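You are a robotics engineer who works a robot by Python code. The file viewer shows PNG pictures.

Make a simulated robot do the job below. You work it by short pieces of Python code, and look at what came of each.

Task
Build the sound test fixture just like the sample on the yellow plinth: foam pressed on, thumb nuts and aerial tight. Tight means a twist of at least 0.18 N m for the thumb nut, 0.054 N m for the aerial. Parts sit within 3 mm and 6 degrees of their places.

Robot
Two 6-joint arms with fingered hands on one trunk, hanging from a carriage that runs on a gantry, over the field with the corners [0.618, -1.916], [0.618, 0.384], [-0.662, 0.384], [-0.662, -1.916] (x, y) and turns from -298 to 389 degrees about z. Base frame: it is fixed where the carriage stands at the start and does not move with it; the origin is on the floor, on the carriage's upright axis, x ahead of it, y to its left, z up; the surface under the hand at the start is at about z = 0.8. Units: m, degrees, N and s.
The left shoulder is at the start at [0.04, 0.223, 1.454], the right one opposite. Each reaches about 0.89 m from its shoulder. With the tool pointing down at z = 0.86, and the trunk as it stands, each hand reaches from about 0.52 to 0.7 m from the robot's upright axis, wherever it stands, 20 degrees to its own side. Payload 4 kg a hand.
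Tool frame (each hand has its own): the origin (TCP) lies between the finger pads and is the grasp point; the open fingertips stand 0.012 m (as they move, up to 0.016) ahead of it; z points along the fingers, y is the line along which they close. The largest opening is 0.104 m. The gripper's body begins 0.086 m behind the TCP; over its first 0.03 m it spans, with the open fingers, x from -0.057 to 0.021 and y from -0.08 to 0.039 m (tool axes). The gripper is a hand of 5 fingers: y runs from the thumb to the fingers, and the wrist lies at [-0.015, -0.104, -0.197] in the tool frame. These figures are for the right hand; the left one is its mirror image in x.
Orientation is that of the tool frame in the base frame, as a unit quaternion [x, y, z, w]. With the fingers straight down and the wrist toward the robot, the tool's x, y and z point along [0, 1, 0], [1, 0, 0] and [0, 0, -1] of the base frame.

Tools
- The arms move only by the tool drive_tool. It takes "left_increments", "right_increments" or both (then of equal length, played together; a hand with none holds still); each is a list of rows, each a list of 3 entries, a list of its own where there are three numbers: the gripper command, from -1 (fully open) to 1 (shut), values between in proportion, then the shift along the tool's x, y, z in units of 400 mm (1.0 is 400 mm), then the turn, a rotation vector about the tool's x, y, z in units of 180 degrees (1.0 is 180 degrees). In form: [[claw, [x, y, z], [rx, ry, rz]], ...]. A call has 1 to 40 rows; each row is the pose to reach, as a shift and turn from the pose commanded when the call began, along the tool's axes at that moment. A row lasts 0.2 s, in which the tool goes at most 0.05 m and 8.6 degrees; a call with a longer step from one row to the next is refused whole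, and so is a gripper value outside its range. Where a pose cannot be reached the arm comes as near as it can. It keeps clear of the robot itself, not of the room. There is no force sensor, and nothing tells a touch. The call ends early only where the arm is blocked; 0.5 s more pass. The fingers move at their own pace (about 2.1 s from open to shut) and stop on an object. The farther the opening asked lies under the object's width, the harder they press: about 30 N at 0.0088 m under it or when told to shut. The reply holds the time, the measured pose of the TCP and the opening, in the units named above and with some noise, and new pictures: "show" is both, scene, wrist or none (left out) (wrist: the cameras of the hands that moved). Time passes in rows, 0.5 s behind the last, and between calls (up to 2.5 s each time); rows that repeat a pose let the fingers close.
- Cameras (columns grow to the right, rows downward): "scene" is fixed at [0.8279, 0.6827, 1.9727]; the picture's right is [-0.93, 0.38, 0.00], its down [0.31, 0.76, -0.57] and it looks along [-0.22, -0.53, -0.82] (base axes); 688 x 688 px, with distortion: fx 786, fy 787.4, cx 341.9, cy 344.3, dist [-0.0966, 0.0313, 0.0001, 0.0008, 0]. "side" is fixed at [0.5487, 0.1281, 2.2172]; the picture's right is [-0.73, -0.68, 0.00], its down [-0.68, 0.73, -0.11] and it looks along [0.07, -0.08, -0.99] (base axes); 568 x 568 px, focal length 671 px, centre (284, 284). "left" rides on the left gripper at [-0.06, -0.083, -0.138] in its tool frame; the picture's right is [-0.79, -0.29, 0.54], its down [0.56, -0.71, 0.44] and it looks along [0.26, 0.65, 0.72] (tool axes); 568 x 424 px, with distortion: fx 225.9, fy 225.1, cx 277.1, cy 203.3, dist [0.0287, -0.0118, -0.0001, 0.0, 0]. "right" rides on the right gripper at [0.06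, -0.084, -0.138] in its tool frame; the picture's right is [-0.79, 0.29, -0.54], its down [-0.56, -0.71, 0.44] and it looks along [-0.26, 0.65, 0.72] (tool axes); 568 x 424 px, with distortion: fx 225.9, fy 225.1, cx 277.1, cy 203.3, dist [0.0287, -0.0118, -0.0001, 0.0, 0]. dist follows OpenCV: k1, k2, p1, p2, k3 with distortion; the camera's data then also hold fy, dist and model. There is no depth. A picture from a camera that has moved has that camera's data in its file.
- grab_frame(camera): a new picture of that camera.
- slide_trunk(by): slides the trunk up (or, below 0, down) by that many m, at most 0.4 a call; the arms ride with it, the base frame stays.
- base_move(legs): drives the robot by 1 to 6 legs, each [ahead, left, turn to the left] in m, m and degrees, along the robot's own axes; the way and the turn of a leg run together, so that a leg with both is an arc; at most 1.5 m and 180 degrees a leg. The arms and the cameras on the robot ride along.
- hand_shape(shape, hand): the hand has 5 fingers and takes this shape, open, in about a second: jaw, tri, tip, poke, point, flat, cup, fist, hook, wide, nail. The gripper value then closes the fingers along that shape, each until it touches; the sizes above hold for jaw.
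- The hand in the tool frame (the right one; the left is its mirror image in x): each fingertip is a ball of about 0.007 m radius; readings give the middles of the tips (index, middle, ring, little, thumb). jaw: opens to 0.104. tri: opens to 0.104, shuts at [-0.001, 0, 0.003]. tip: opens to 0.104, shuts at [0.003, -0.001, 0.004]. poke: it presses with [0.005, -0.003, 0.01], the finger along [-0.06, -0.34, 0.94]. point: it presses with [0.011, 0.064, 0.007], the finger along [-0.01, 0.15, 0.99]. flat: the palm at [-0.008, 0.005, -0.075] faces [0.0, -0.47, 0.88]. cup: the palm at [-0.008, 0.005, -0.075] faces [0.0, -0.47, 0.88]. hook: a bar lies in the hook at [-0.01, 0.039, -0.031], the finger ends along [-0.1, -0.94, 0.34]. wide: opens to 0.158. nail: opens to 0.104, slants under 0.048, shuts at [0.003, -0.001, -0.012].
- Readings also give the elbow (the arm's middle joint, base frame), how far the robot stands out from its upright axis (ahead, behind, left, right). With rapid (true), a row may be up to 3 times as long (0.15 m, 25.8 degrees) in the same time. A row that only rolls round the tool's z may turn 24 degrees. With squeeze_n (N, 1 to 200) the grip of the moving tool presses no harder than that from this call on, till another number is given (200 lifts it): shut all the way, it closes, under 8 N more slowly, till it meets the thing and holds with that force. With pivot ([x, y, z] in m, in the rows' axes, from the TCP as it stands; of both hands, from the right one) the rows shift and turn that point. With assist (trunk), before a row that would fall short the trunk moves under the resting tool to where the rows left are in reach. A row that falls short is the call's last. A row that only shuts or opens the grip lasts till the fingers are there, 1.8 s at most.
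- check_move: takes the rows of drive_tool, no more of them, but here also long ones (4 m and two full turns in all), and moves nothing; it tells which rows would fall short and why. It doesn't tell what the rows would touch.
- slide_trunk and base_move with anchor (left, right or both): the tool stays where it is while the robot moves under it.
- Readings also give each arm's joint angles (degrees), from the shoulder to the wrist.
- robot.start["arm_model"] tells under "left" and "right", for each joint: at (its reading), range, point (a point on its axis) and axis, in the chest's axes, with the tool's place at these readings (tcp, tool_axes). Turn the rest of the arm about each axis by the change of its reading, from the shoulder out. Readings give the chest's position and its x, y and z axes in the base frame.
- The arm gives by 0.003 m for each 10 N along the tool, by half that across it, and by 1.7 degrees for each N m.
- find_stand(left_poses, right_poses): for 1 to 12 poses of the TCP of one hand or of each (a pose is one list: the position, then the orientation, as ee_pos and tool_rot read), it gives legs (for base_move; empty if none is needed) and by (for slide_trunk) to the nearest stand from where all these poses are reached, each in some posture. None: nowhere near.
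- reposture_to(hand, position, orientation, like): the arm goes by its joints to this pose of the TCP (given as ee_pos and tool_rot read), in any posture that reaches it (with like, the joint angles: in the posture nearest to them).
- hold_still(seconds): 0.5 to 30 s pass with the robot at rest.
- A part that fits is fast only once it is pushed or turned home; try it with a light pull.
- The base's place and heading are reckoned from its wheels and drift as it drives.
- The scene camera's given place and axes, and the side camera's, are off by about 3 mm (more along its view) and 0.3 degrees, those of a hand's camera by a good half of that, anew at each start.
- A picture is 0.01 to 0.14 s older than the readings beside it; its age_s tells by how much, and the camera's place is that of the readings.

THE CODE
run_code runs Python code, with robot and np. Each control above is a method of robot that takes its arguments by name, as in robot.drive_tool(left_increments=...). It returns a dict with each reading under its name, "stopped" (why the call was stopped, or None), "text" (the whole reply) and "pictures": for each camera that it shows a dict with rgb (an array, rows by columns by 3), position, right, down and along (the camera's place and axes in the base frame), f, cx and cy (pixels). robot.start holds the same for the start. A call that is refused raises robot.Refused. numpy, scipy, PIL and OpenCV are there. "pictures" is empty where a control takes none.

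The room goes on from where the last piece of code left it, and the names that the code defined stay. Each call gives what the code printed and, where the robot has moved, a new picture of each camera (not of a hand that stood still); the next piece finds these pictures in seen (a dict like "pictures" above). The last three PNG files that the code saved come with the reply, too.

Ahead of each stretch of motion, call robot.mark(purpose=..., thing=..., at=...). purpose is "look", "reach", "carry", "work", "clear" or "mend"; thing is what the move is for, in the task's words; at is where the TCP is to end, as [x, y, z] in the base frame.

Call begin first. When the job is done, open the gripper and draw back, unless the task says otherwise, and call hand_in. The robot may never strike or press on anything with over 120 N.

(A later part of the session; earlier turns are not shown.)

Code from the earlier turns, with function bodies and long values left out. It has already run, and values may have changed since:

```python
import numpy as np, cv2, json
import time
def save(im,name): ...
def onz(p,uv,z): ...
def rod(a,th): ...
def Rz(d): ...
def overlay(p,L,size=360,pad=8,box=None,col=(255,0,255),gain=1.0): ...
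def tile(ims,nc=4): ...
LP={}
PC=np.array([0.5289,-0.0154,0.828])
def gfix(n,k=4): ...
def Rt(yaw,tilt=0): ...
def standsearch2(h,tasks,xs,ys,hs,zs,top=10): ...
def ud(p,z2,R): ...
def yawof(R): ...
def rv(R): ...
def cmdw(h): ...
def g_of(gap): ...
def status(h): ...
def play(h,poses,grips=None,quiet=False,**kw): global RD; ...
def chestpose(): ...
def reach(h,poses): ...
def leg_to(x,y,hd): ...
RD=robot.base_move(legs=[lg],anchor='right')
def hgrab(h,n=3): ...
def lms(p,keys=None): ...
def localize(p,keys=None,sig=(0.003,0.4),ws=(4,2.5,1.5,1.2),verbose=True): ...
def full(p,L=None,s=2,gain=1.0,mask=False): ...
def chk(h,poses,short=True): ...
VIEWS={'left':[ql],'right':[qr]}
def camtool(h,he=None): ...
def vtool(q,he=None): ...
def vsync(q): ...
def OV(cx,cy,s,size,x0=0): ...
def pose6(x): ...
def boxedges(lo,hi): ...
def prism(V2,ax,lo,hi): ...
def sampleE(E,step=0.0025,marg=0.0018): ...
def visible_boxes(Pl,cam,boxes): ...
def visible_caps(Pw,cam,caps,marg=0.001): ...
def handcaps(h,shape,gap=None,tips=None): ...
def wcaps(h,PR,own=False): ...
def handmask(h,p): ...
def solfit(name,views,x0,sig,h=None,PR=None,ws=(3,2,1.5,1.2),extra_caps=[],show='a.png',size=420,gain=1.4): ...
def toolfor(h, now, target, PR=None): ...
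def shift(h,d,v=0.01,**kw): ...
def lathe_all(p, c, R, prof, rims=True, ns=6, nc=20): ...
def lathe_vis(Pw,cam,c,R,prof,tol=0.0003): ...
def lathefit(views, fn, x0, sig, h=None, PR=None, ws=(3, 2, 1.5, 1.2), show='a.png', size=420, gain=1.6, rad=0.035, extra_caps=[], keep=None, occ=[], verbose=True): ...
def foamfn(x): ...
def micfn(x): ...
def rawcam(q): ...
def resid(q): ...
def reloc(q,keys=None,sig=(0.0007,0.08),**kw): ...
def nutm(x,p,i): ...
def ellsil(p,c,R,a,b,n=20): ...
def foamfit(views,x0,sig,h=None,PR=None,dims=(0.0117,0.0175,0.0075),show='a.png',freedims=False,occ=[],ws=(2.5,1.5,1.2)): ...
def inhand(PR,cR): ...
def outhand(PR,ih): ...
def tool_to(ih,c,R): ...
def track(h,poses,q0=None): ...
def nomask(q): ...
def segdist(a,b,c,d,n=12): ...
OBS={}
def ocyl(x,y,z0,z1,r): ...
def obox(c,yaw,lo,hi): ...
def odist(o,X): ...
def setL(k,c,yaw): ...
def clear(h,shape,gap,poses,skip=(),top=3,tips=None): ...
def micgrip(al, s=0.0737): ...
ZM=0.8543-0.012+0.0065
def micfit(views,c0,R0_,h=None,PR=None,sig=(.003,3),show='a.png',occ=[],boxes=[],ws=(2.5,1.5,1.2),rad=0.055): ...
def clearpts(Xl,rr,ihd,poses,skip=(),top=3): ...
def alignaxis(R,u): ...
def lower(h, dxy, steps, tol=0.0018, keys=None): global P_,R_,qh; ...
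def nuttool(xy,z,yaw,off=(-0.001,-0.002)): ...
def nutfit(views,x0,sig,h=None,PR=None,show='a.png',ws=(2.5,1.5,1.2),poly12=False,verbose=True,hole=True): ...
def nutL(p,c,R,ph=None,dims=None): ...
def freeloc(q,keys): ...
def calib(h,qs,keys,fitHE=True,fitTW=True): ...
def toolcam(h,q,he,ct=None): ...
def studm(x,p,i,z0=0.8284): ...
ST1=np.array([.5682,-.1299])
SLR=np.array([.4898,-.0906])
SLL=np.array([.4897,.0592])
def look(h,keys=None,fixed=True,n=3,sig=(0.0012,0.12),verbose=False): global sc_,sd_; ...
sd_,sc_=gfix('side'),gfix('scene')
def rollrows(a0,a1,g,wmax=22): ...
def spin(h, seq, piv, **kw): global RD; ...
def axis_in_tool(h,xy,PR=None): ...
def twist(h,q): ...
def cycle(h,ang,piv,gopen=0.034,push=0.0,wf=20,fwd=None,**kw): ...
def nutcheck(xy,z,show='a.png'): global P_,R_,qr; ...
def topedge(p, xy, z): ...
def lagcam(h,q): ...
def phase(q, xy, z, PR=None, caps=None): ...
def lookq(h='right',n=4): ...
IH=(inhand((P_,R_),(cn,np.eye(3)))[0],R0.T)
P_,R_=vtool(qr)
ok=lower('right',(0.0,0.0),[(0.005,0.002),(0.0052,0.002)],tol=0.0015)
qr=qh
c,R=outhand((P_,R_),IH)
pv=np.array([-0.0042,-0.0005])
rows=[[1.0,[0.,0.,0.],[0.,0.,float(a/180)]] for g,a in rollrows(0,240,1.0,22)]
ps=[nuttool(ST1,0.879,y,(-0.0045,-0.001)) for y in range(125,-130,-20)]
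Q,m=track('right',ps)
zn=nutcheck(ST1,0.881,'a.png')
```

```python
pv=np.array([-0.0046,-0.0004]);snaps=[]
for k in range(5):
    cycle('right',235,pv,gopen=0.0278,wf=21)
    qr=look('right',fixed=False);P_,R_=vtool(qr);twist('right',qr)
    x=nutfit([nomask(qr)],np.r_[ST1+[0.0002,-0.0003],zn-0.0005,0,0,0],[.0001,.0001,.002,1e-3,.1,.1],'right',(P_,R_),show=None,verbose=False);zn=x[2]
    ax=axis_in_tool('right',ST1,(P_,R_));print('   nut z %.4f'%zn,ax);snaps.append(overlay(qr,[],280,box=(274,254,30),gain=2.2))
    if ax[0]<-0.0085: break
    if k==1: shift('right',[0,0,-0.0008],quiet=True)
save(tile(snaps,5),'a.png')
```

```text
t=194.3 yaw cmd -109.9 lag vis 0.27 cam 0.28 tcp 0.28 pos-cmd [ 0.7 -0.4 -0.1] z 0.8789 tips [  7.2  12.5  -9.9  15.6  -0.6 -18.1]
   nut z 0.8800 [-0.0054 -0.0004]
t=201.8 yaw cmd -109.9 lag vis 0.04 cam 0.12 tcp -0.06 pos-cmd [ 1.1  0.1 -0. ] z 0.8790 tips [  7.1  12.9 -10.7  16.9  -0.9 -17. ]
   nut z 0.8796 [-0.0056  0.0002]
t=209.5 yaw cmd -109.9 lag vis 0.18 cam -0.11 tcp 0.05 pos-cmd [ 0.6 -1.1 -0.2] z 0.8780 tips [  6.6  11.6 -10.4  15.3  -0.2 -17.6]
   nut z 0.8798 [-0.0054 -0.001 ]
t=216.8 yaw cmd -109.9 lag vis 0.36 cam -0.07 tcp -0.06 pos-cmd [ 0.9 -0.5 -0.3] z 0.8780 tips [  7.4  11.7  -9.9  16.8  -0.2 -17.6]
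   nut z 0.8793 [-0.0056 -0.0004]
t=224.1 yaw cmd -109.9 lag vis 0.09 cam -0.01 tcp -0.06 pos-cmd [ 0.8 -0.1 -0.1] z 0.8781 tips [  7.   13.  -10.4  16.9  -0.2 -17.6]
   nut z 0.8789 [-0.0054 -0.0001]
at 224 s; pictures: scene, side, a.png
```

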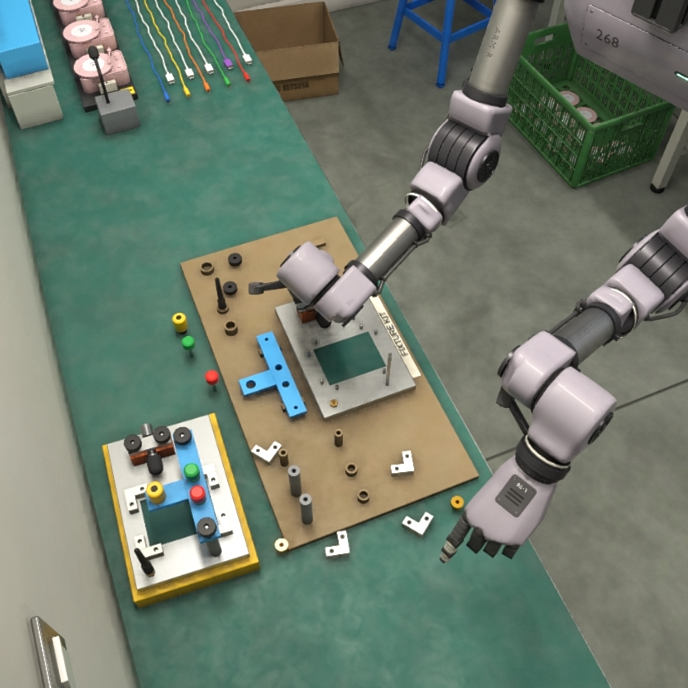

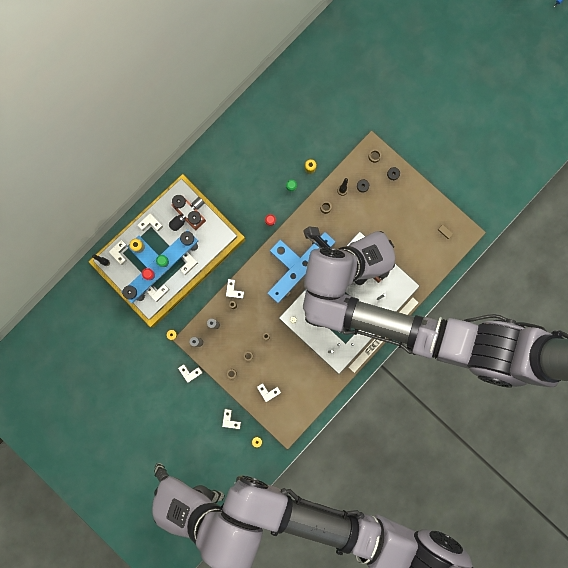

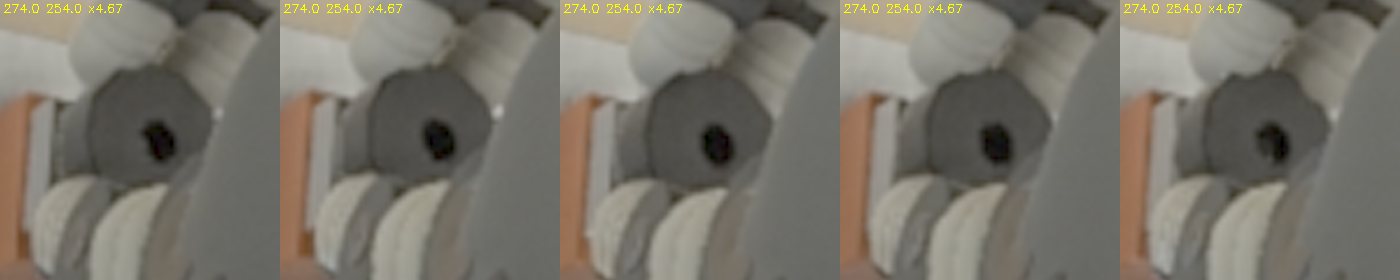

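```python
def seated(h,xy):
    global qr,P_,R_
    qr=look(h,fixed=False,n=2);P_,R_=vtool(qr);twist(h,qr)
    tp=np.array(RD[h+'_fingertips']);ax=axis_in_tool(h,xy,(P_,R_));ac=axis_in_tool(h,xy)
    s=-1 if h=='right' else 1
    return (tp[0,1]<0.0095) or s*(ax[0]-ac[0])>0.0032 or lagcam(h,qr)>0.55
go_=g_of(0.0278);tot=1410
spin('right',[(go_,0)]+rollrows(0,-235,go_,23.5)+[(1.0,-235)]+rollrows(-235,-115,1.0,21),pv);tot+=120
for dA in(40,40,35):
    if seated('right',ST1): break
    spin('right',rollrows(0,dA,1.0,21),pv);tot+=dA
else: print(seated('right',ST1))
print(tot)
```

```text
t=230.2 yaw cmd 5.1 lag vis 0.22 cam 0.10 tcp -0.03 pos-cmd [-0.8 -0.4  0.3] z 0.8785 tips [  6.8  12.   -9.7  15.6  -0.2 -17.6]
t=231.2 yaw cmd -34.9 lag vis 0.17 cam -0.07 tcp 0.04 pos-cmd [-0.2  0.2  0.6] z 0.8788 tips [  6.8  12.   -9.7  15.6  -0.7 -18.1]
t=232.2 yaw cmd -74.9 lag vis 0.37 cam 0.35 tcp 0.38 pos-cmd [ 1.1 -0.1  0.6] z 0.8788 tips [  5.5  11.9  -9.9  16.   -1.7 -19.3]
t=233.2 yaw cmd -109.9 lag vis 0.45 cam 0.39 tcp 0.28 pos-cmd [ 3.3 -2.   1.2] z 0.8794 tips [  5.6   8.9 -10.   15.3   2.5 -16.2]
True
1645
at 233 s; pictures: scene, side
```

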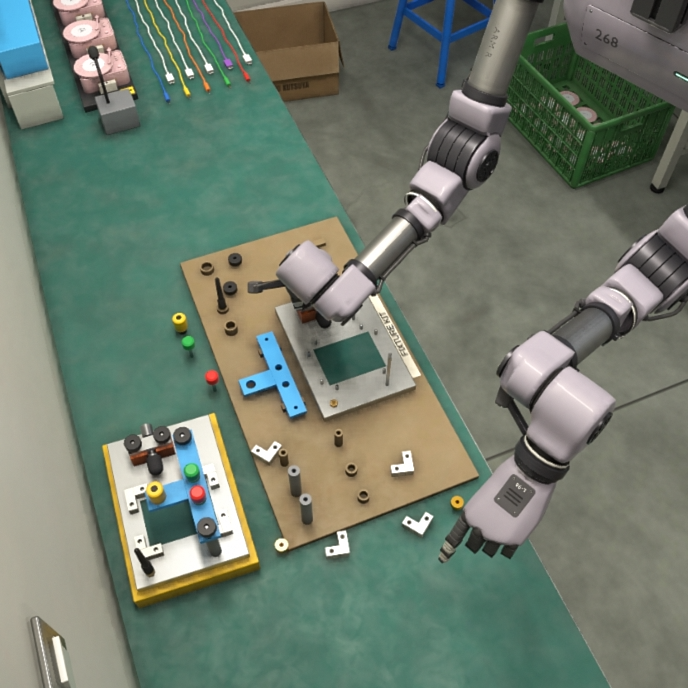

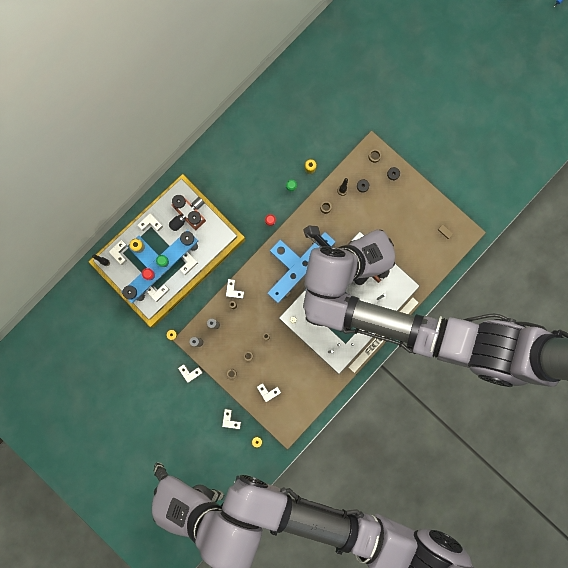

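```python
def tighten(h,xy,yaw0,z,gopen=0.030,sq=28,piv2=(-0.002,0.0003),step=7,nmax=4,goal=0.72):
    global qr
    go_=g_of(gopen);p0,Rr0=cmdw(h);dy=(yaw0-yawof(Rr0)+180)%360-180
    pvc=axis_in_tool(h,xy)
    spin(h,[(go_,0)]+rollrows(0,-(dy-7),go_,23.5),pvc)
    Rn=Rz(dy)@Rr0;pn=np.r_[xy,z]-Rn@np.r_[piv2,0]
    play(h,[(pn,Rn),(pn,Rn),(pn,Rn)],[go_,1.0,1.0],squeeze_n=sq,quiet=True)
    sn=[lookq(h)];lag=lambda q:0.5*(lagcam(h,q)+rv(vtool(q)[1]@cmdw(h)[1].T)[2]);l0=lag(sn[0])
    for k in range(nmax):
        spin(h,[(1.0,step/2),(1.0,step)],piv2);sn.append(lookq(h));l1=lag(sn[-1])
        if l1-l0>goal or RD[h+'_fingertips'][0][1]<0.009: break
    spin(h,[(go_,0)],piv2);sn.append(lookq(h));qr=sn[-1]
    print('give %.2f deg, spring-back %.2f deg'%(l1-l0,l1-lag(sn[-1])))
    save(tile([overlay(q,[],280,box=(274,254,30),gain=2.2) for q in sn],6),'a.png')
tighten('right',ST1,-35,0.8772)
```

```text
t=237.2 yaw cmd -35.0 lag vis 0.01 cam -0.13 tcp -0.08 pos-cmd [-0.4  0.4  0.5] z 0.8777 tips [  6.9  14.   -9.8  15.8  -0.1 -17.4]
t=238.0 yaw cmd -42.0 lag vis 0.56 cam 0.37 tcp 0.31 pos-cmd [0.1 0.9 0.4] z 0.8776 tips [  6.9  14.   -9.8  15.8  -2.3 -17.2]
t=238.7 yaw cmd -49.0 lag vis 0.42 cam 0.43 tcp 0.22 pos-cmd [0.7 1.2 0.6] z 0.8778 tips [  7.   14.1  -9.8  15.8  -3.2 -16.6]
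t=239.6 yaw cmd -56.0 lag vis 0.68 cam 0.65 tcp 0.66 pos-cmd [1.1 1.5 0.7] z 0.8779 tips [  6.8  14.2 -10.1  16.8  -3.2 -16.6]
t=241.1 yaw cmd -56.0 lag vis 0.08 cam 0.11 tcp -0.03 pos-cmd [-0.5  0.7  0.7] z 0.8779 tips [  7.2  22.4  -9.3  21.7   0.5 -24. ]
give 0.73 deg, spring-back 0.57 deg
at 241 s; pictures: scene, right, side, a.png
```

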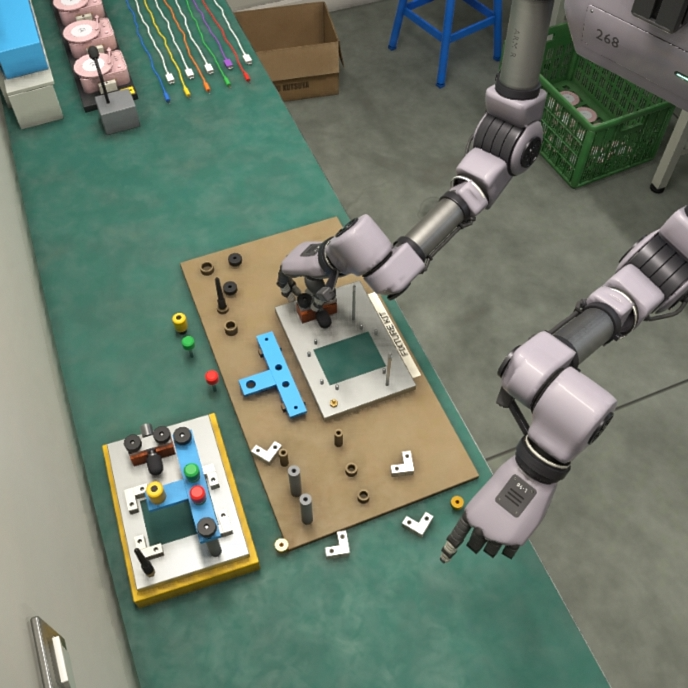

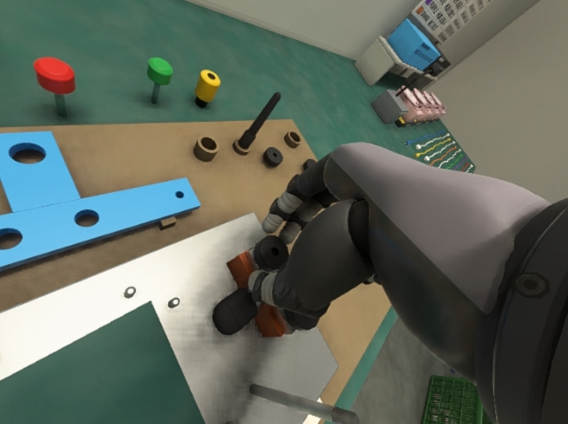

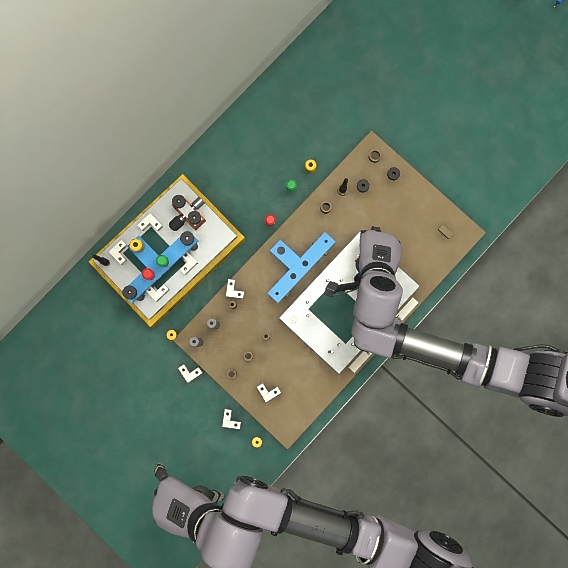

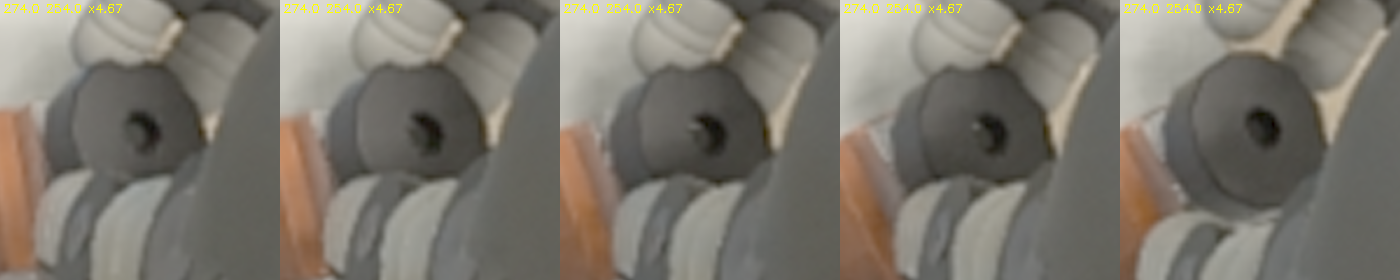

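```python
OBS['nut1']=ocyl(*ST1,.8635,.878,.0135)
OBS['micS']=obox([.5452,-.1673,ZM],0,[-.0105,0,-.0105],[.0105,.085,.0105])
PY=0.1
LT={}
for k,(sx_,sy_,th) in {'nr':(-1,-1,0),'fr':(1,-1,90),'fl':(1,1,180),'nl':(-1,1,-90)}.items():
    LT[k]=(PC+Rz(PY)@[sx_*0.071,sy_*0.0574,0.0164],th+PY)
LN={k:(LP[k][:3]+Rz(LP[k][3])@[0.00025,0.00025,0],LP[k][3]) for k in LP}   # true outer corner
def Lgrip(kind,flip,tilt):
    # tool pose in the L's frame (origin: outer corner, top face), left hand, pinch
    cx,cy,ang,w={'x':(0.026,0.007,90,0.014),'y':(0.007,0.026,0,0.014),'X':(0.018,0.007,0,0.036),'Y':(0.007,0.018,90,0.036)}[kind]
    ang+=180*flip;xi=-0.0065 if w<0.02 else -0.008;dl=np.degrees(np.arctan2(-xi,w+0.012))
    ax=Rz(ang)@[1,0,0];R=rod(ax,np.radians(tilt))@Rt(ang+dl)
    return np.array([cx,cy,-0.006])-R@[xi/2,0,0.0035],R,w
def atL(L,g): return L[0]+Rz(L[1])@g[0],Rz(L[1])@g[1]
def withL(k,on):
    if on: setL('T'+k,*LT[k])
    else: OBS.pop('T'+k+'a',None);OBS.pop('T'+k+'b',None)
def upz(pR,zs=(0,0.015,0.035)): return [(pR[0]+[0,0,z],pR[1]) for z in zs]
OPT={}
for tk in LT:
    sxy=tuple(np.sign(LT[tk][0]-PC)[:2].astype(int));OPT[tk]=[]
    for kind in 'xyXY':
        for flip in(0,1):
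            for tilt in(0,15,-15,28,-28):
                g=Lgrip(kind,flip,tilt);pp=atL(LT[tk],g);y=yawof(pp[1])
                if not -125<y<125: continue
                cl=clear('left','tip',g[2]+0.010,upz(pp),skip=('pin%d%d'%sxy,'plate'),top=1)[0]
                if cl[1]>4: OPT[tk].append((kind,flip,tilt,round(y),cl))
    print(tk);[print('   ',o) for o in OPT[tk] if o[2]==0 or tk in('nl',)]
```

```text
nr
    ('y', 0, 0, 14, ('board', 18.6, 'idx0'))
    ('X', 0, 0, 10, ('studLR', 4.9, 'palm0'))
    ('Y', 0, 0, 100, ('studLR', 4.7, 'th2'))
fr
    ('x', 1, 0, 14, ('T1', 17.6, 'idx0'))
    ('y', 0, 0, 104, ('nut1', 9.3, 'th1'))
    ('y', 1, 0, -76, ('nut1', 5.1, 'idx2'))
    ('X', 0, 0, 100, ('sad', 18.0, 'th1'))
    ('X', 1, 0, -80, ('board', 18.6, 'idx0'))
    ('Y', 1, 0, 10, ('micS', 4.7, 'th1'))
fl
    ('y', 1, 0, 14, ('T1', 17.7, 'idx0'))
    ('X', 1, 0, 10, ('T1', 18.5, 'idx0'))
nl
    ('x', 0, 15, 14, ('studLL', 6.3, 'lit2'))
    ('x', 0, 28, 13, ('studLL', 16.4, 'lit2'))
    ('X', 0, 0, -80, ('studLL', 12.3, 'th2'))
    ('X', 0, 15, -81, ('studLL', 10.4, 'lit0'))
    ('X', 0, 28, -82, ('studLL', 14.5, 'lit1'))
    ('X', 1, 0, 100, ('studLL', 11.2, 'idx2'))
    ('X', 1, -15, 99, ('studLL', 17.1, 'idx0'))
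    ('X', 1, -28, 98, ('studLL', 16.9, 'idx0'))
at 241 s; pictures: none, as the robot has not moved
```

```python
PLAN={'L1':('fl',('X',1,0)),'L3':('fr',('X',1,0)),'L2':('nr',('y',0,0)),'L4':('nl',('X',0,0))}
tasks=[];tn=[]
for k,(tk,gs_) in PLAN.items():
    g=Lgrip(*gs_);a=atL(LN[k],g);b=atL(LT[tk],g)
    print(k,tk,a[0],round(yawof(a[1])),round(yawof(b[1])),clear('left','tip',g[2]+0.012,upz(a),skip=(k,)))
    tasks.append([[a,(a[0]+[0,0,.07],a[1]),b,(b[0]+[0,0,.06],b[1])]]);tn.append(k)
YW=(-90,-60,-30,0,30,60)
def free(n,p,z2,yw=YW): tasks.append([ud(p,z2,Rt(y)) for y in yw]);tn.append(n)
def turn(n,p,half): tasks.append([[(p,Rt(y+d)) for d in(-half,0,half)] for y in(-60,-40,-20,0)]);tn.append(n)
free('post2',(0.70,0.23,0.88),0.93);free('postLR',(0.49,-0.09,0.90),1.0);free('postLL',(0.49,0.06,0.90),1.0)
tasks.append([ud((0.68,-0.026,0.83),0.93,Rt(y))+ud((0.52,-0.012,0.915),0.95,Rt(y)) for y in(-90,0,90)]);tn.append('T')
free('nutA',(0.675,-0.248,0.825),0.88);free('nutB',(0.645,-0.312,0.825),0.88)
turn('tLR',(0.49,-0.09,0.93),75);turn('tLL',(0.49,0.06,0.93),75)
free('aer',(0.701,-0.213,0.835),0.88);turn('tJ',(0.588,0.062,0.858),75)
free('bush1',(0.7525,0.257,0.822),0.86);free('bush2',(0.4727,0.2945,0.822),0.88)
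free('red',(0.765,-0.057,0.846),0.88);free('green',(0.783,-0.141,0.846),0.88);free('yel',(0.784,-0.2,0.835),0.87)
free('plg',(0.49,-0.026,0.935),0.985)
print(tn);t=time.time()
G,M,Wc=standsearch2('left',tasks,np.arange(0.03,0.19,0.03),np.arange(-0.25,0.01,0.05),[-45,-35,-25],[1.40,1.4544,1.5],top=0)
o=np.argsort(-M.min(1))
for i in o[:10]: print(G[i],M[i].round(0).astype(int))
print(time.time()-t)
```

```text
L1 fl [0.7115 0.1081 0.8257] 45 10 [('h_p1', -0.1, 'mid1'), ('board', 2.4, 'idx0'), ('post1', 6.2, 'lit2')]
L3 fr [0.5324 0.3079 0.8142] 45 -80 [('table', 2.7, 'idx0'), ('board', 12.9, 'th0'), ('bush2', 16.7, 'th1')]
L2 nr [0.687  0.2928 0.814 ] -89 14 [('board', 0.6, 'idx0'), ('table', 2.5, 'idx0'), ('post2', 15.0, 'idx2')]
L4 nl [0.5208 0.2031 0.8258] -96 -80 [('board', 2.5, 'idx0'), ('table', 14.3, 'idx0'), ('L3a', 44.6, 'th1')]
['L1', 'L3', 'L2', 'L4', 'post2', 'postLR', 'postLL', 'T', 'nutA', 'nutB', 'tLR', 'tLL', 'aer', 'tJ', 'bush1', 'bush2', 'red', 'green', 'yel', 'plg']
[  0.09    -0.     -45.       1.4544] [ 22  11 -12   6  32  13   9  20  12   6 -22  14  15  30  20  13  20  11  -3  11]
[  0.03  -0.   -45.     1.4 ] [ 22   0 -24 -30  32  13  12  21  12   7   4  15  14  32  21   9  19   9  -5  11]
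[  0.12  -0.   -45.     1.5 ] [ 18  15 -33  13  30  18  13  21   7  -1 -24  12  11  26  16  16  17   7 -22  16]
[  0.09    -0.05   -45.       1.4544] [ 23   3 -39   2  31   9  12  20  18  14   3  12  19  29  19   6  23  16   8  10]
[  0.06  -0.05 -35.     1.4 ] [ 23  10 -41  -4  33  12  10  18  15  11 -45  13  16  28  21  14  21  12   0   9]
[  0.15  -0.05 -45.     1.5 ] [ 22   7 -46   6  30  11  13  20  17  12 -24  11  19  25  17   8  23  16   9  11]
[  0.06    -0.     -45.       1.4544] [ 19  14 -49  10  30  17  15  19   7  -3   3  20  10  30  17  16  16   5 -20  15]
[  0.06  -0.   -45.     1.4 ] [ 26  -9 -11 -49  23   9   9  15  17  12 -11  12  18  31  24   7  23  15   5   6]
[  0.03  -0.   -35.     1.4 ] [ 17  27 -38  21  32  14  11  15  -1 -19 -50  14   4  24  18  26  12  -8 -39  17]
[  0.06    -0.     -35.       1.4544] [ 13  28 -54  27  29  20  14  12 -20 -36 -51  11 -10  21  15  28   9 -18 -50  20]
10.39291524887085
at 241 s; pictures: none, as the robot has not moved
```

```python
import inspect, types
names=[k for k,v in globals().items() if isinstance(v,types.FunctionType)]
sd_,sc_=gfix('side',4),gfix('scene',4)
save(full(sd_,s=2),'a.png');save(full(sc_,s=1.6),'b.png')
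```

```text
at 241 s; pictures: a.png, b.png
```

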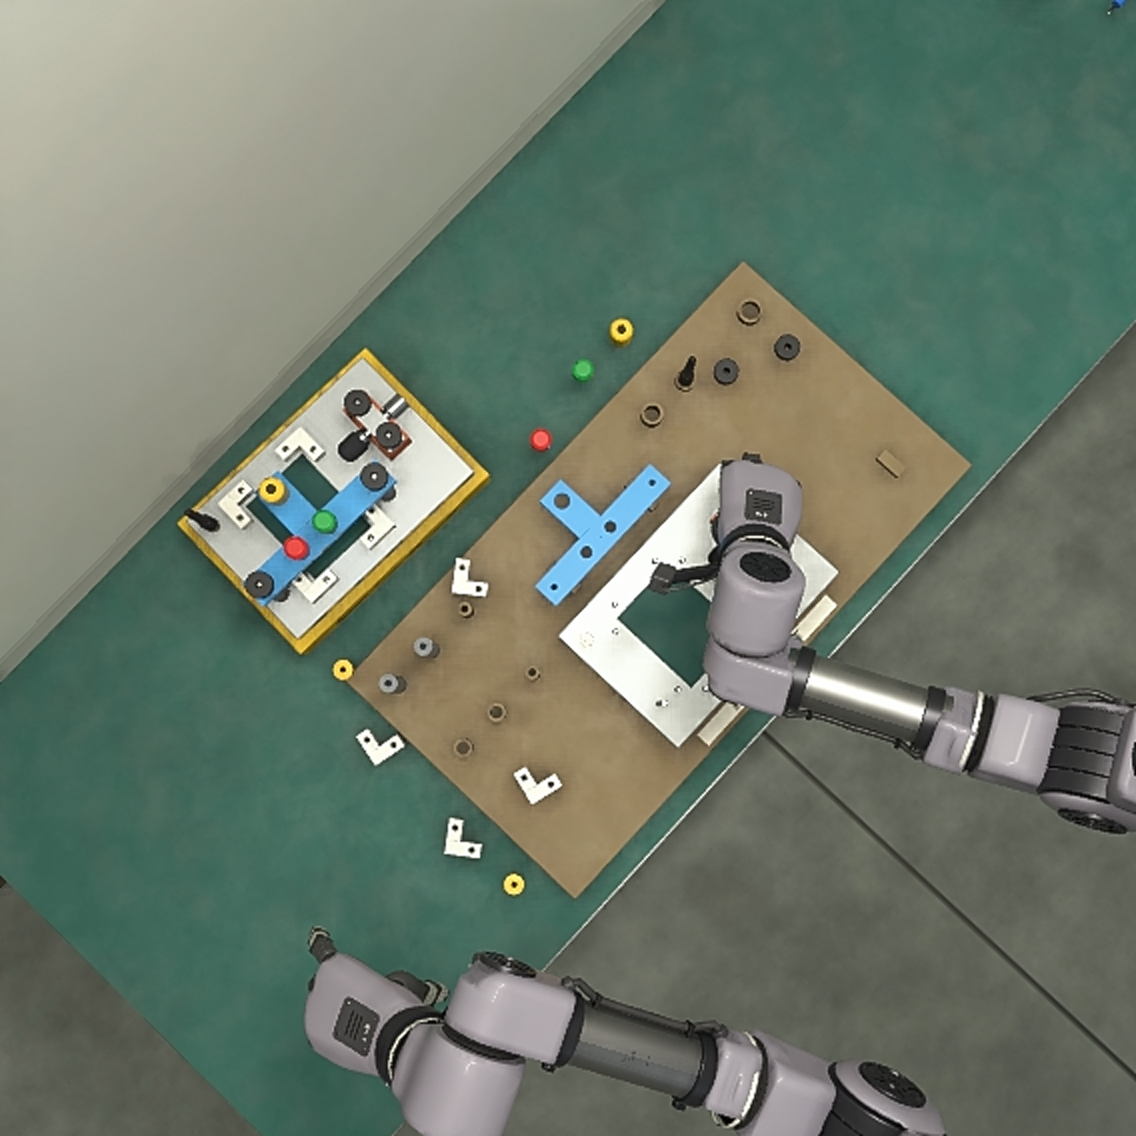

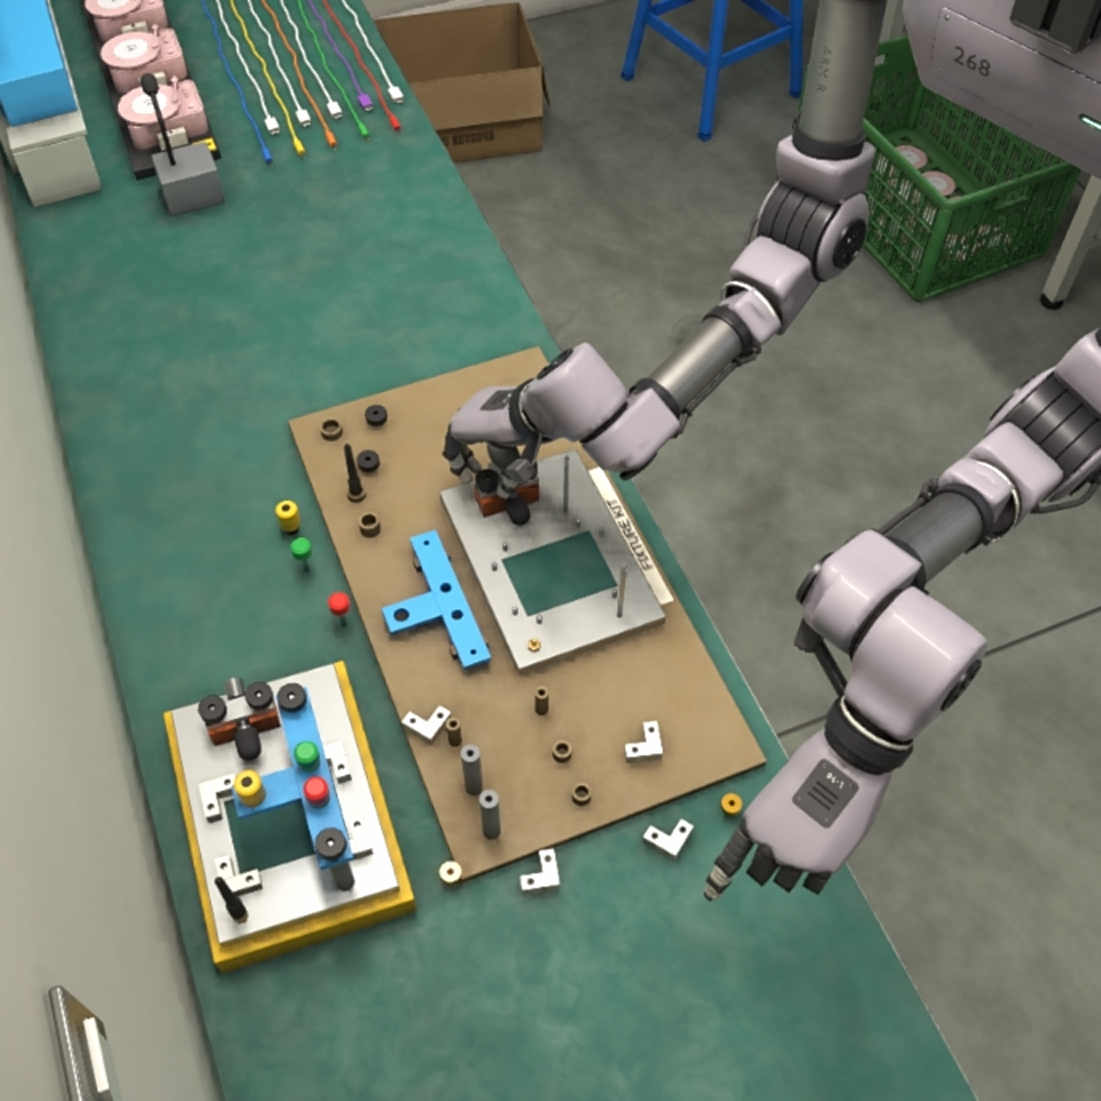

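```python
import itertools,time
print(LN);print(LT)
print({k:OBS[k] for k in ['h_p1','jack','micS','barS','nut1','nut2','sad']})
GK=[(k,f,t) for k in 'xyXY' for f in (0,1) for t in (0,-15,15)]
PK={};PL={}
for g in GK:
    G_=Lgrip(*g)
    for k in LN:
        pR=atL(LN[k],G_);PK[k,g]=(pR,clear('left','tip',G_[2]+0.012,upz(pR,(0,0.01,0.02,0.035)),skip=(k,'table','board') if LN[k][0][2]>0.82 else (k,'table'),top=1)[0])
    for k in LT:
        for j in LT: withL(j,j!=k)
        pR=atL(LT[k],G_);PL[k,g]=(pR,clear('left','tip',G_[2]+0.008,upz(pR,(0,0.01,0.02,0.035)),skip=('pin','plate','L1','L2','L3','L4'),top=1)[0])
for j in LT: withL(j,False)
for g in GK:
    print(g,'|',' '.join('%s %4.0f %5.1f'%(k,yawof(PK[k,g][0][1]),PK[k,g][1][1]) for k in LN),'|',' '.join('%s %4.0f %5.1f'%(k,yawof(PL[k,g][0][1]),PL[k,g][1][1]) for k in LT))
```

```text
{'L1': (array([0.7248, 0.1214, 0.8282]), np.float64(-144.36106209665223)), 'L2': (array([0.66  , 0.3054, 0.8165]), np.float64(-102.8184388586468)), 'L3': (array([0.5458, 0.3212, 0.8167]), np.float64(-144.48813075740125)), 'L4': (array([0.5148, 0.2227, 0.8283]), np.float64(-105.26145453945472))}
{'nr': (array([ 0.458 , -0.0729,  0.8444]), 0.1), 'fr': (array([ 0.6   , -0.0727,  0.8444]), 90.1), 'fl': (array([0.5998, 0.0421, 0.8444]), 180.1), 'nl': (array([0.4578, 0.0419, 0.8444]), -89.9)}
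{'h_p1': ('c', array([0.7007, 0.1248]), 0.8005, np.float64(0.8507040412780227), 0.007), 'jack': ('c', array([0.5879, 0.0616]), 0.82, 0.84, 0.008), 'micS': ('b', array([ 0.5452, -0.1673,  0.8488]), array([[1., 0., 0.],
       [0., 1., 0.],
       [0., 0., 1.]]), array([-0.0105,  0.    , -0.0105]), array([0.0105, 0.085 , 0.0105])), 'barS': ('b', array([ 0.5452, -0.1299,  0.8635]), array([[1., 0., 0.],
       [0., 1., 0.],
       [0., 0., 1.]]), array([-0.034, -0.011, -0.008]), array([0.034, 0.011, 0.   ])), 'nut1': ('c', array([ 0.5682, -0.1299]), 0.8635, 0.878, 0.0135), 'nut2': ('c', array([ 0.522, -0.13 ]), 0.8635, 0.878, 0.0135), 'sad': ('b', array([ 0.5452, -0.1299,  0.8543]), array([[1., 0., 0.],
       [0., 1., 0.],
       [0., 0., 1.]]), array([-0.034, -0.015, -0.026]), array([0.034, 0.015, 0.   ]))}
('x', 0, 0) | L1  -40  -3.9 L2    1   4.7 L3  -40  12.2 L4   -1  45.7 | nr  104 -13.5 fr -166  16.7 fl  -76   1.6 nl   14  -2.3
('x', 0, -15) | L1  -41  -6.2 L2    1   4.6 L3  -41  13.1 L4   -2  44.9 | nr  104  -4.7 fr -166   2.7 fl  -76   0.9 nl   14  -6.7
('x', 0, 15) | L1  -41  -3.8 L2    1   3.8 L3  -41  10.7 L4   -2  46.5 | nr  104 -10.0 fr -166  16.3 fl  -76   1.8 nl   14   6.3
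('x', 1, 0) | L1  140  -5.9 L2 -179   4.2 L3  140  11.4 L4  179  44.0 | nr  -76 -11.1 fr   14  18.3 fl  104   2.6 nl -166  18.6
('x', 1, -15) | L1  139  -2.9 L2 -179   3.5 L3  139  10.4 L4  178  44.7 | nr  -76  -9.5 fr   14  17.8 fl  104   1.4 nl -166  18.3
('x', 1, 15) | L1  139 -33.3 L2 -179   4.2 L3  139  12.2 L4  178  43.3 | nr  -76  -5.5 fr   14  15.3 fl  104   1.8 nl -166  -2.8
('y', 0, 0) | L1 -130  -0.4 L2  -89   0.6 L3 -130  10.4 L4  -91  38.3 | nr   14  18.6 fr  104   9.7 fl -166  16.8 nl  -76  -3.6
('y', 0, -15) | L1 -131 -25.0 L2  -89  -0.1 L3 -131   7.8 L4  -92  21.9 | nr   14  18.3 fr  104   2.1 fl -166  17.0 nl  -76  -6.9
('y', 0, 15) | L1 -131  17.4 L2  -89   1.1 L3 -131  12.1 L4  -92  42.7 | nr   14   2.0 fr  104  10.5 fl -166  16.4 nl  -76  -1.2
('y', 1, 0) | L1   50   7.6 L2   91  -1.2 L3   50   9.0 L4   89  44.4 | nr -166  -3.6 fr  -76   5.5 fl   14  18.4 nl  104  -9.1
('y', 1, -15) | L1   49  -3.5 L2   91  -0.7 L3   49  10.4 L4   88  44.1 | nr -166   0.3 fr  -76  10.4 fl   14  17.9 nl  104   0.2
('y', 1, 15) | L1   49   9.7 L2   91  -1.9 L3   49   6.8 L4   88  42.5 | nr -166   6.1 fr  -76   3.8 fl   14  18.6 nl  104  -8.0
('X', 0, 0) | L1 -135  12.7 L2  -93  -9.3 L3 -135  14.2 L4  -96  44.6 | nr   10   4.9 fr  100  18.3 fl -170  17.2 nl  -80  12.2
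('X', 0, -15) | L1 -135 -13.5 L2  -94  -9.6 L3 -135  11.4 L4  -96  29.8 | nr    9  18.3 fr   99  14.1 fl -171  17.3 nl  -81  -7.6
('X', 0, 15) | L1 -135  14.6 L2  -94  -8.9 L3 -135  13.3 L4  -96  43.0 | nr    9 -17.3 fr   99  18.3 fl -171  17.1 nl  -81  10.4
('X', 1, 0) | L1   45  -0.1 L2   87  -8.8 L3   45  12.9 L4   84  45.2 | nr -170  -6.3 fr  -80  17.7 fl   10  18.0 nl  100  11.2
('X', 1, -15) | L1   45  -5.7 L2   86  -8.5 L3   45  12.5 L4   84  43.9 | nr -171  -5.7 fr  -81  17.7 fl    9  18.1 nl   99  17.4
('X', 1, 15) | L1   45   7.7 L2   86  -9.1 L3   45  11.0 L4   84  46.3 | nr -171  -8.4 fr  -81  13.9 fl    9  17.9 nl   99  -4.6
('Y', 0, 0) | L1  -45  -7.3 L2   -3  17.9 L3  -45   6.4 L4   -6  28.6 | nr  100   4.8 fr -170   1.0 fl  -80  -7.3 nl   10 -14.6
('Y', 0, -15) | L1  -45  -9.6 L2   -4  18.1 L3  -45   7.1 L4   -6  27.3 | nr   99  14.2 fr -171 -13.6 fl  -81  -7.2 nl    9 -18.1
('Y', 0, 15) | L1  -45 -11.7 L2   -4  15.2 L3  -45   5.4 L4   -6  27.7 | nr   99 -13.4 fr -171   8.3 fl  -81  -7.3 nl    9  -8.2
('Y', 1, 0) | L1  135  -6.3 L2  177  10.4 L3  135   4.9 L4  174  28.0 | nr  -80   2.0 fr   10   4.8 fl  100  -5.1 nl -170   8.5
('Y', 1, -15) | L1  135  -9.4 L2  176   5.3 L3  135   4.2 L4  174  26.9 | nr  -81  -2.2 fr    9   8.2 fl   99  -5.5 nl -171  18.1
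('Y', 1, 15) | L1  135 -31.4 L2  176  17.3 L3  135   5.4 L4  174  25.2 | nr  -81   7.2 fr    9  -1.3 fl   99  -4.9 nl -171  -3.6
at 241 s; pictures: none, as the robot has not moved
```

```python
for t in (15,20,25,30):
    G_=Lgrip('x',0,t)
    print(t,clear('left','tip',0.026,upz(atL(LN['L2'],G_)),skip=('L2',),top=3),clear('left','tip',0.022,upz(atL(LT['nl'],G_),(0,.01,.02,.035)),skip=('pin','L'),top=3))
PLAN=[('L1','fl',('y',1,0)),('L3','fr',('X',1,0)),('L4','nr',('y',0,0)),('L2','nl',('x',0,20))]
tasks=[];tn=[]
for a,b,g in PLAN:
    G_=Lgrip(*g)
    tasks.append([upz(atL(LN[a],G_),(0,0.09))]);tn.append(a)
    tasks.append([upz(atL(LT[b],G_),(0,0.10))]);tn.append(b)
YW=(-60,-30,0,30,60)
free('p1',(0.7006,0.1798,0.88),1.0,YW);free('p2',(0.7006,0.2296,0.88),1.0,YW)
free('sR',(*SLR[:2],0.9),1.01,YW);free('sL',(*SLL[:2],0.9),1.01,YW)
tasks.append([[((0.68,-0.026,0.83),Rt(0)),((0.68,-0.026,0.95),Rt(0)),((0.519,-0.012,0.95),Rt(0)),((0.519,-0.012,0.915),Rt(0))]]);tn.append('T')
free('b1',(0.7525,0.257,0.82),0.95,YW);free('b2',(0.4727,0.2945,0.82),0.95,YW)
print(tn);t0=time.time()
G,M,Wc=standsearch2('left',tasks,(0.0,0.04,0.08,0.12),(-0.25,-0.2,-0.15,-0.1,-0.05,0,0.05),(-50,-40,-30,-20,-10,0),(1.40,1.4544,1.50),top=14)
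print(time.time()-t0)
i=np.where(G[:,3]==1.4544)[0];o=i[np.argsort(-M[i].min(1))[:8]]
for i in o:print(G[i],M[i].round(0),Wc[i])
```

```text
15 [('table', 2.5, 'th0'), ('board', 3.8, 'idx0'), ('post2', 10.3, 'idx2')] [('plate', 2.6, 'th0'), ('studLL', 6.3, 'lit2'), ('board', 18.7, 'th0')]
20 [('table', 2.3, 'th0'), ('board', 3.4, 'idx0'), ('post2', 6.7, 'idx2')] [('plate', 2.5, 'th0'), ('studLL', 9.8, 'lit2'), ('board', 18.6, 'th0')]
25 [('table', 2.2, 'th0'), ('board', 2.9, 'idx0'), ('post2', 3.9, 'idx2')] [('plate', 2.3, 'th0'), ('studLL', 13.7, 'lit2'), ('board', 18.4, 'th0')]
30 [('post2', 1.5, 'idx2'), ('table', 2.0, 'th0'), ('board', 2.4, 'idx0')] [('plate', 2.2, 'th0'), ('board', 18.3, 'th0'), ('studLL', 18.3, 'lit2')]
['L1', 'fl', 'L3', 'fr', 'L4', 'nr', 'L2', 'nl', 'p1', 'p2', 'sR', 'sL', 'T', 'b1', 'b2']
[  0.04   0.   -50.     1.5 ] [ 4. 25. 13. 26. 14. 10. 13. 12. 24. 21. 20. 22. 16.  5.  7.] [0 0 0 0 0 0 0 0 3 4 0 3 0 2 4]
[  0.08   0.   -50.     1.5 ] [12. 28. 10. 29.  8.  4. 17.  6. 27. 25. 16. 17. 19. 11.  4.] [0 0 0 0 0 0 0 0 3 4 0 3 0 3 4]
[  0.08  -0.05 -40.     1.5 ] [ 8. 27. 16. 27. 20.  3. 14.  6. 26. 25. 17. 17. 18.  8.  9.] [0 0 0 0 0 0 0 0 2 3 0 3 0 2 4]
[  0.12  -0.15 -30.     1.5 ] [11. 29. 15. 29. 18.  6.  7.  9. 25. 23. 11. 20. 22.  3.  2.] [0 0 0 0 0 0 0 0 3 3 0 4 0 2 4]
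[  0.04   0.05 -50.     1.5 ] [-0. 23. 20. 24. 18.  6. 15.  8. 25. 24. 23. 20. 12.  7. 16.] [0 0 0 0 0 0 0 0 2 3 0 2 0 2 4]
[  0.04    -0.1    -30.       1.4544] [ 4. 29. 24. 26. 21.  4. 15.  8. 25. 23. 16. 18. 19. -1. 11.] [0 0 0 0 0 0 0 0 2 2 0 3 0 2 4]
[  0.08  -0.1  -40.     1.5 ] [ 9. 28. 11. 28. 18. 10. 11. 12. 25. 21. 16. 18. 20.  3. -1.] [0 0 0 0 0 0 0 0 3 4 1 3 0 2 4]
[  0.08   0.05 -50.     1.5 ] [ 9. 25. 17. 28. 11. -2. 19.  2. 27. 27. 15. 14. 13. 13. 13.] [0 0 0 0 0 0 0 0 3 3 0 2 0 2 4]
[  0.      -0.05   -40.       1.4544] [-0. 27. 17. 25. 21. 12. 14. 14. 24. 23. 20. 20. 16. -4.  2.] [0 0 0 0 0 0 0 0 2 2 1 3 0 2 4]
[  0.04     0.     -40.       1.4544] [ 8. 26. 21. 28. 22. -5. 20.  3. 29. 27. 19. 13. 15. 13. 15.] [0 0 0 0 0 0 0 0 2 3 0 3 0 2 4]
[  0.       0.     -40.       1.4544] [-7. 25. 26. 23. 24.  6. 16.  8. 24. 24. 23. 21. 13.  3. 20.] [0 0 0 0 0 0 0 0 2 2 0 3 0 2 4]
[  0.08  -0.1  -30.     1.5 ] [ 2. 25. 22. 25. 18.  3.  9.  6. 23. 22. 18. 18. 16. -7. 16.] [0 0 0 0 0 0 0 0 2 2 0 3 0 2 4]
[  0.08    -0.15   -20.       1.4544] [ 6. 24. 25. 27. 19. -7. 14.  3. 25. 23. 14. 16. 17. -1. 19.] [0 0 0 0 0 0 0 0 2 2 0 3 0 3 4]
[  0.04    -0.05   -40.       1.4544] [10. 30. 11. 29. 16.  6. 19.  8. 27. 27. 14. 16. 21. 11. -8.] [0 0 0 0 0 0 0 0 3 3 0 3 0 2 4]
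5.561835289001465
[  0.04    -0.1    -30.       1.4544] [ 4. 29. 24. 26. 21.  4. 15.  8. 25. 23. 16. 18. 19. -1. 11.] [0 0 0 0 0 0 0 0 2 2 0 3 0 2 4]
[  0.      -0.05   -40.       1.4544] [-0. 27. 17. 25. 21. 12. 14. 14. 24. 23. 20. 20. 16. -4.  2.] [0 0 0 0 0 0 0 0 2 2 1 3 0 2 4]
[  0.04     0.     -40.       1.4544] [ 8. 26. 21. 28. 22. -5. 20.  3. 29. 27. 19. 13. 15. 13. 15.] [0 0 0 0 0 0 0 0 2 3 0 3 0 2 4]
[  0.       0.     -40.       1.4544] [-7. 25. 26. 23. 24.  6. 16.  8. 24. 24. 23. 21. 13.  3. 20.] [0 0 0 0 0 0 0 0 2 2 0 3 0 2 4]
[  0.08    -0.15   -20.       1.4544] [ 6. 24. 25. 27. 19. -7. 14.  3. 25. 23. 14. 16. 17. -1. 19.] [0 0 0 0 0 0 0 0 2 2 0 3 0 3 4]
[  0.04    -0.05   -40.       1.4544] [10. 30. 11. 29. 16.  6. 19.  8. 27. 27. 14. 16. 21. 11. -8.] [0 0 0 0 0 0 0 0 3 3 0 3 0 2 4]
[  0.08    -0.1    -30.       1.4544] [ 12.  26.  17.  30.  25. -14.  19.   2.  29.  28.  11.  14.  16.  11.   5.] [0 0 0 0 0 0 0 0 2 2 0 3 0 2 4]
[  0.       0.05   -40.       1.4544] [-19.  22.  29.  20.  26.   1.  17.   4.  24.  24.  17.  19.   9.   5.  19.] [0 0 0 0 0 0 0 0 1 2 0 2 0 2 4]
at 241 s; pictures: none, as the robot has not moved
```

```python
PLAN[3]=('L2','nl',('x',0,17))
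G_=Lgrip(*PLAN[3][2]);tasks[6]=[upz(atL(LN['L2'],G_),(0,0.09))];tasks[7]=[upz(atL(LT['nl'],G_),(0,0.10))]
tasksL=tasks;tnL=tn
G,M,Wc=standsearch2('left',tasks[:13],(0.02,0.035,0.05,0.065,0.08),(-0.15,-0.125,-0.1,-0.075,-0.05,-0.025,0),(-50,-45,-40,-35,-30),(1.4544,),top=8)
tasks=[];tn=[];YW=(-60,-30,0,30,60)
free('nA',(0.6751,-0.2482,0.822),0.96,YW);free('nB',(0.6452,-0.3122,0.822),0.96,YW);free('aer',(0.701,-0.2131,0.833),0.95,YW)
def turnR(n,p,half): tasks.append([[(p,Rt(y+d)) for d in(-half,-half/2,0,half/2,half)] for y in(-20,0,20,40,60)]);tn.append(n)
turnR('tR',(*SLR[:2],0.926),80);turnR('tL',(*SLL[:2],0.926),80);turnR('jack',(0.588,0.062,0.85),60)
free('red',(0.7648,-0.057,0.843),0.98,YW);free('green',(0.783,-0.141,0.843),0.98,YW);free('yel',(0.7839,-0.2007,0.835),0.98,YW)
free('hole',(0.49,0.01,0.92),0.98,YW)
free('b1',(0.7525,0.257,0.82),0.95,YW);free('b2',(0.4727,0.2945,0.82),0.95,YW)
print(tn)
G,M,Wc=standsearch2('right',tasks,(0.0,0.04,0.08,0.12,0.16),(-0.15,-0.1,-0.05,0,0.05,0.1,0.15,0.2,0.25),(10,20,30,40,50,60),(1.4544,1.5),top=8)
print()
o=np.argsort(-M[:,:10].min(1))[:8]
for i in o:print(G[i],M[i].round(0),Wc[i])
print(onz(sc_,np.array([1052,302])/1.6,0.0),onz(sc_,np.array([706,136])/1.6,0.0),onz(sc_,np.array([925,297])/1.6,0.0))
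```

```text
[  0.065   -0.15   -30.       1.4544] [11. 32. 12. 29. 19. 10. 14. 14. 26. 24. 10. 12. 23.] [0 0 0 0 0 0 0 0 2 3 1 3 0]
[  0.035   -0.125  -35.       1.4544] [ 8. 30. 10. 28. 18. 14. 14. 18. 25. 23. 13. 14. 21.] [0 0 0 0 0 0 0 0 2 3 1 3 0]
[  0.08    -0.15   -30.       1.4544] [13. 33.  9. 31. 21.  8. 15. 12. 28. 25.  9. 13. 22.] [0 0 0 0 0 0 0 0 2 3 1 4 0]
[  0.05    -0.15   -30.       1.4544] [ 8. 31. 16. 28. 17. 12. 13. 16. 25. 22. 12. 14. 21.] [0 0 0 0 0 0 0 0 2 2 1 3 0]
[  0.05    -0.125  -35.       1.4544] [11. 31.  7. 30. 20. 12. 15. 16. 26. 24. 11. 12. 23.] [0 0 0 0 0 0 0 0 3 3 1 3 0]
[  0.05    -0.1    -35.       1.4544] [10. 31. 12. 29. 22.  7. 17. 11. 27. 25. 13. 14. 22.] [0 0 0 0 0 0 0 0 2 3 1 3 0]
[  0.035   -0.1    -35.       1.4544] [ 7. 30. 14. 28. 20. 10. 15. 13. 26. 23. 15. 15. 20.] [0 0 0 0 0 0 0 0 2 3 1 3 0]
[  0.05    -0.125  -30.       1.4544] [ 7. 30. 19. 28. 20.  7. 15. 11. 25. 24. 14. 15. 21.] [0 0 0 0 0 0 0 0 2 2 1 3 0]
['nA', 'nB', 'aer', 'tR', 'tL', 'jack', 'red', 'green', 'yel', 'hole', 'b1', 'b2']
[ 0.08  0.15 40.    1.5 ] [12. 11. 14. -0. 18. 27. 14.  8. -4. 24. -9.  4.] [1 0 1 0 4 3 2 2 2 1 3 4]
[ 0.12  0.25 30.    1.5 ] [  7.   2.  10.  -9.  21.  26.  14.   5. -15.  25.   8.   4.] [1 1 1 0 4 3 2 2 1 0 3 4]
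[ 0.08  0.2  40.    1.5 ] [  7.   4.  10.  -2.  20.  24.  13.   4. -23.  23.   3.  11.] [0 0 1 0 3 2 2 2 1 1 3 4]
[ 0.12  0.15 40.    1.5 ] [ 17.  -4.  18.  -1.  13.  25.  20.  15.  10.  17.   6. -23.] [0 0 1 0 4 4 3 2 2 2 3 4]
[ 0.08  0.05 50.    1.5 ] [ 18. -24.  20.   6.  12.  26.  18.  14.  10.  21. -24.   4.] [0 0 1 2 4 4 3 2 2 2 3 4]
[ 0.08  0.1  40.    1.5 ] [ 16.  15.  16.  12.  11.  23.  15.  10.   5.  22. -26. -10.] [1 0 1 1 4 3 3 2 2 2 3 4]
[ 0.04    0.15   30.      1.4544] [ 15.  14.  15.  17.  11.  24.  10.   3. -18.  20. -28. -17.] [2 1 2 3 1 3 2 2 2 1 3 4]
[ 0.04  0.15 40.    1.5 ] [  6.   4.   9.   1.  23.  23.   6. -10. -32.  27. -30.  10.] [1 1 2 0 4 2 2 2 2 1 3 4]

[ 0.     -0.15   60.      1.4544] [  23.   15.   23.   27.   15.   18.   12.   12.   11.   26. -105.    1.] [1 0 2 4 3 3 3 3 3 3 4 4]
[ 0.04 -0.15 60.    1.5 ] [  20.   21.   20.   21.   11.   14.   10.   11.   10.   27. -108.  -50.] [1 0 2 4 3 4 3 3 3 4 4 3]
[ 0.04 -0.1  60.    1.5 ] [ 20.  14.  19.  21.  13.  19.  13.  12.   9.  26. -85.   5.] [1 0 2 4 4 3 3 3 2 3 4 4]
[ 0.08    0.15   30.      1.4544] [ 19.  18.  20.  11.   8.  25.  18.  13.   8.  14.  -1. -78.] [1 0 2 1 4 4 2 2 2 2 3 4]
[ 0.04    0.05   40.      1.4544] [ 21.  20.  21.  18.   8.  23.  16.  13.  10.  18. -42. -19.] [1 0 2 3 4 4 3 2 2 2 3 4]
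[ 0.08 -0.1  60.    1.5 ] [ 21.  10.  23.  18.   8.  24.  18.  16.  15.  20. -63.   6.] [0 0 1 4 3 4 3 2 2 4 4 4]
[ 0.     -0.05   50.      1.4544] [ 21.  21.  21.  24.  13.  22.  11.   9.   7.  21. -86.   7.] [1 0 2 3 2 3 3 2 2 3 3 4]
[ 0.     -0.1    50.      1.4544] [  22.   21.   21.   23.    9.   17.    9.    8.    7.   23. -111.    3.] [2 0 3 4 2 3 3 3 2 4 4 4]
[-0.9987 -0.7785  0.    ] [-0.5282 -1.5907 -0.    ] [-0.7335 -0.8967  0.    ]
at 241 s; pictures: none, as the robot has not moved
```

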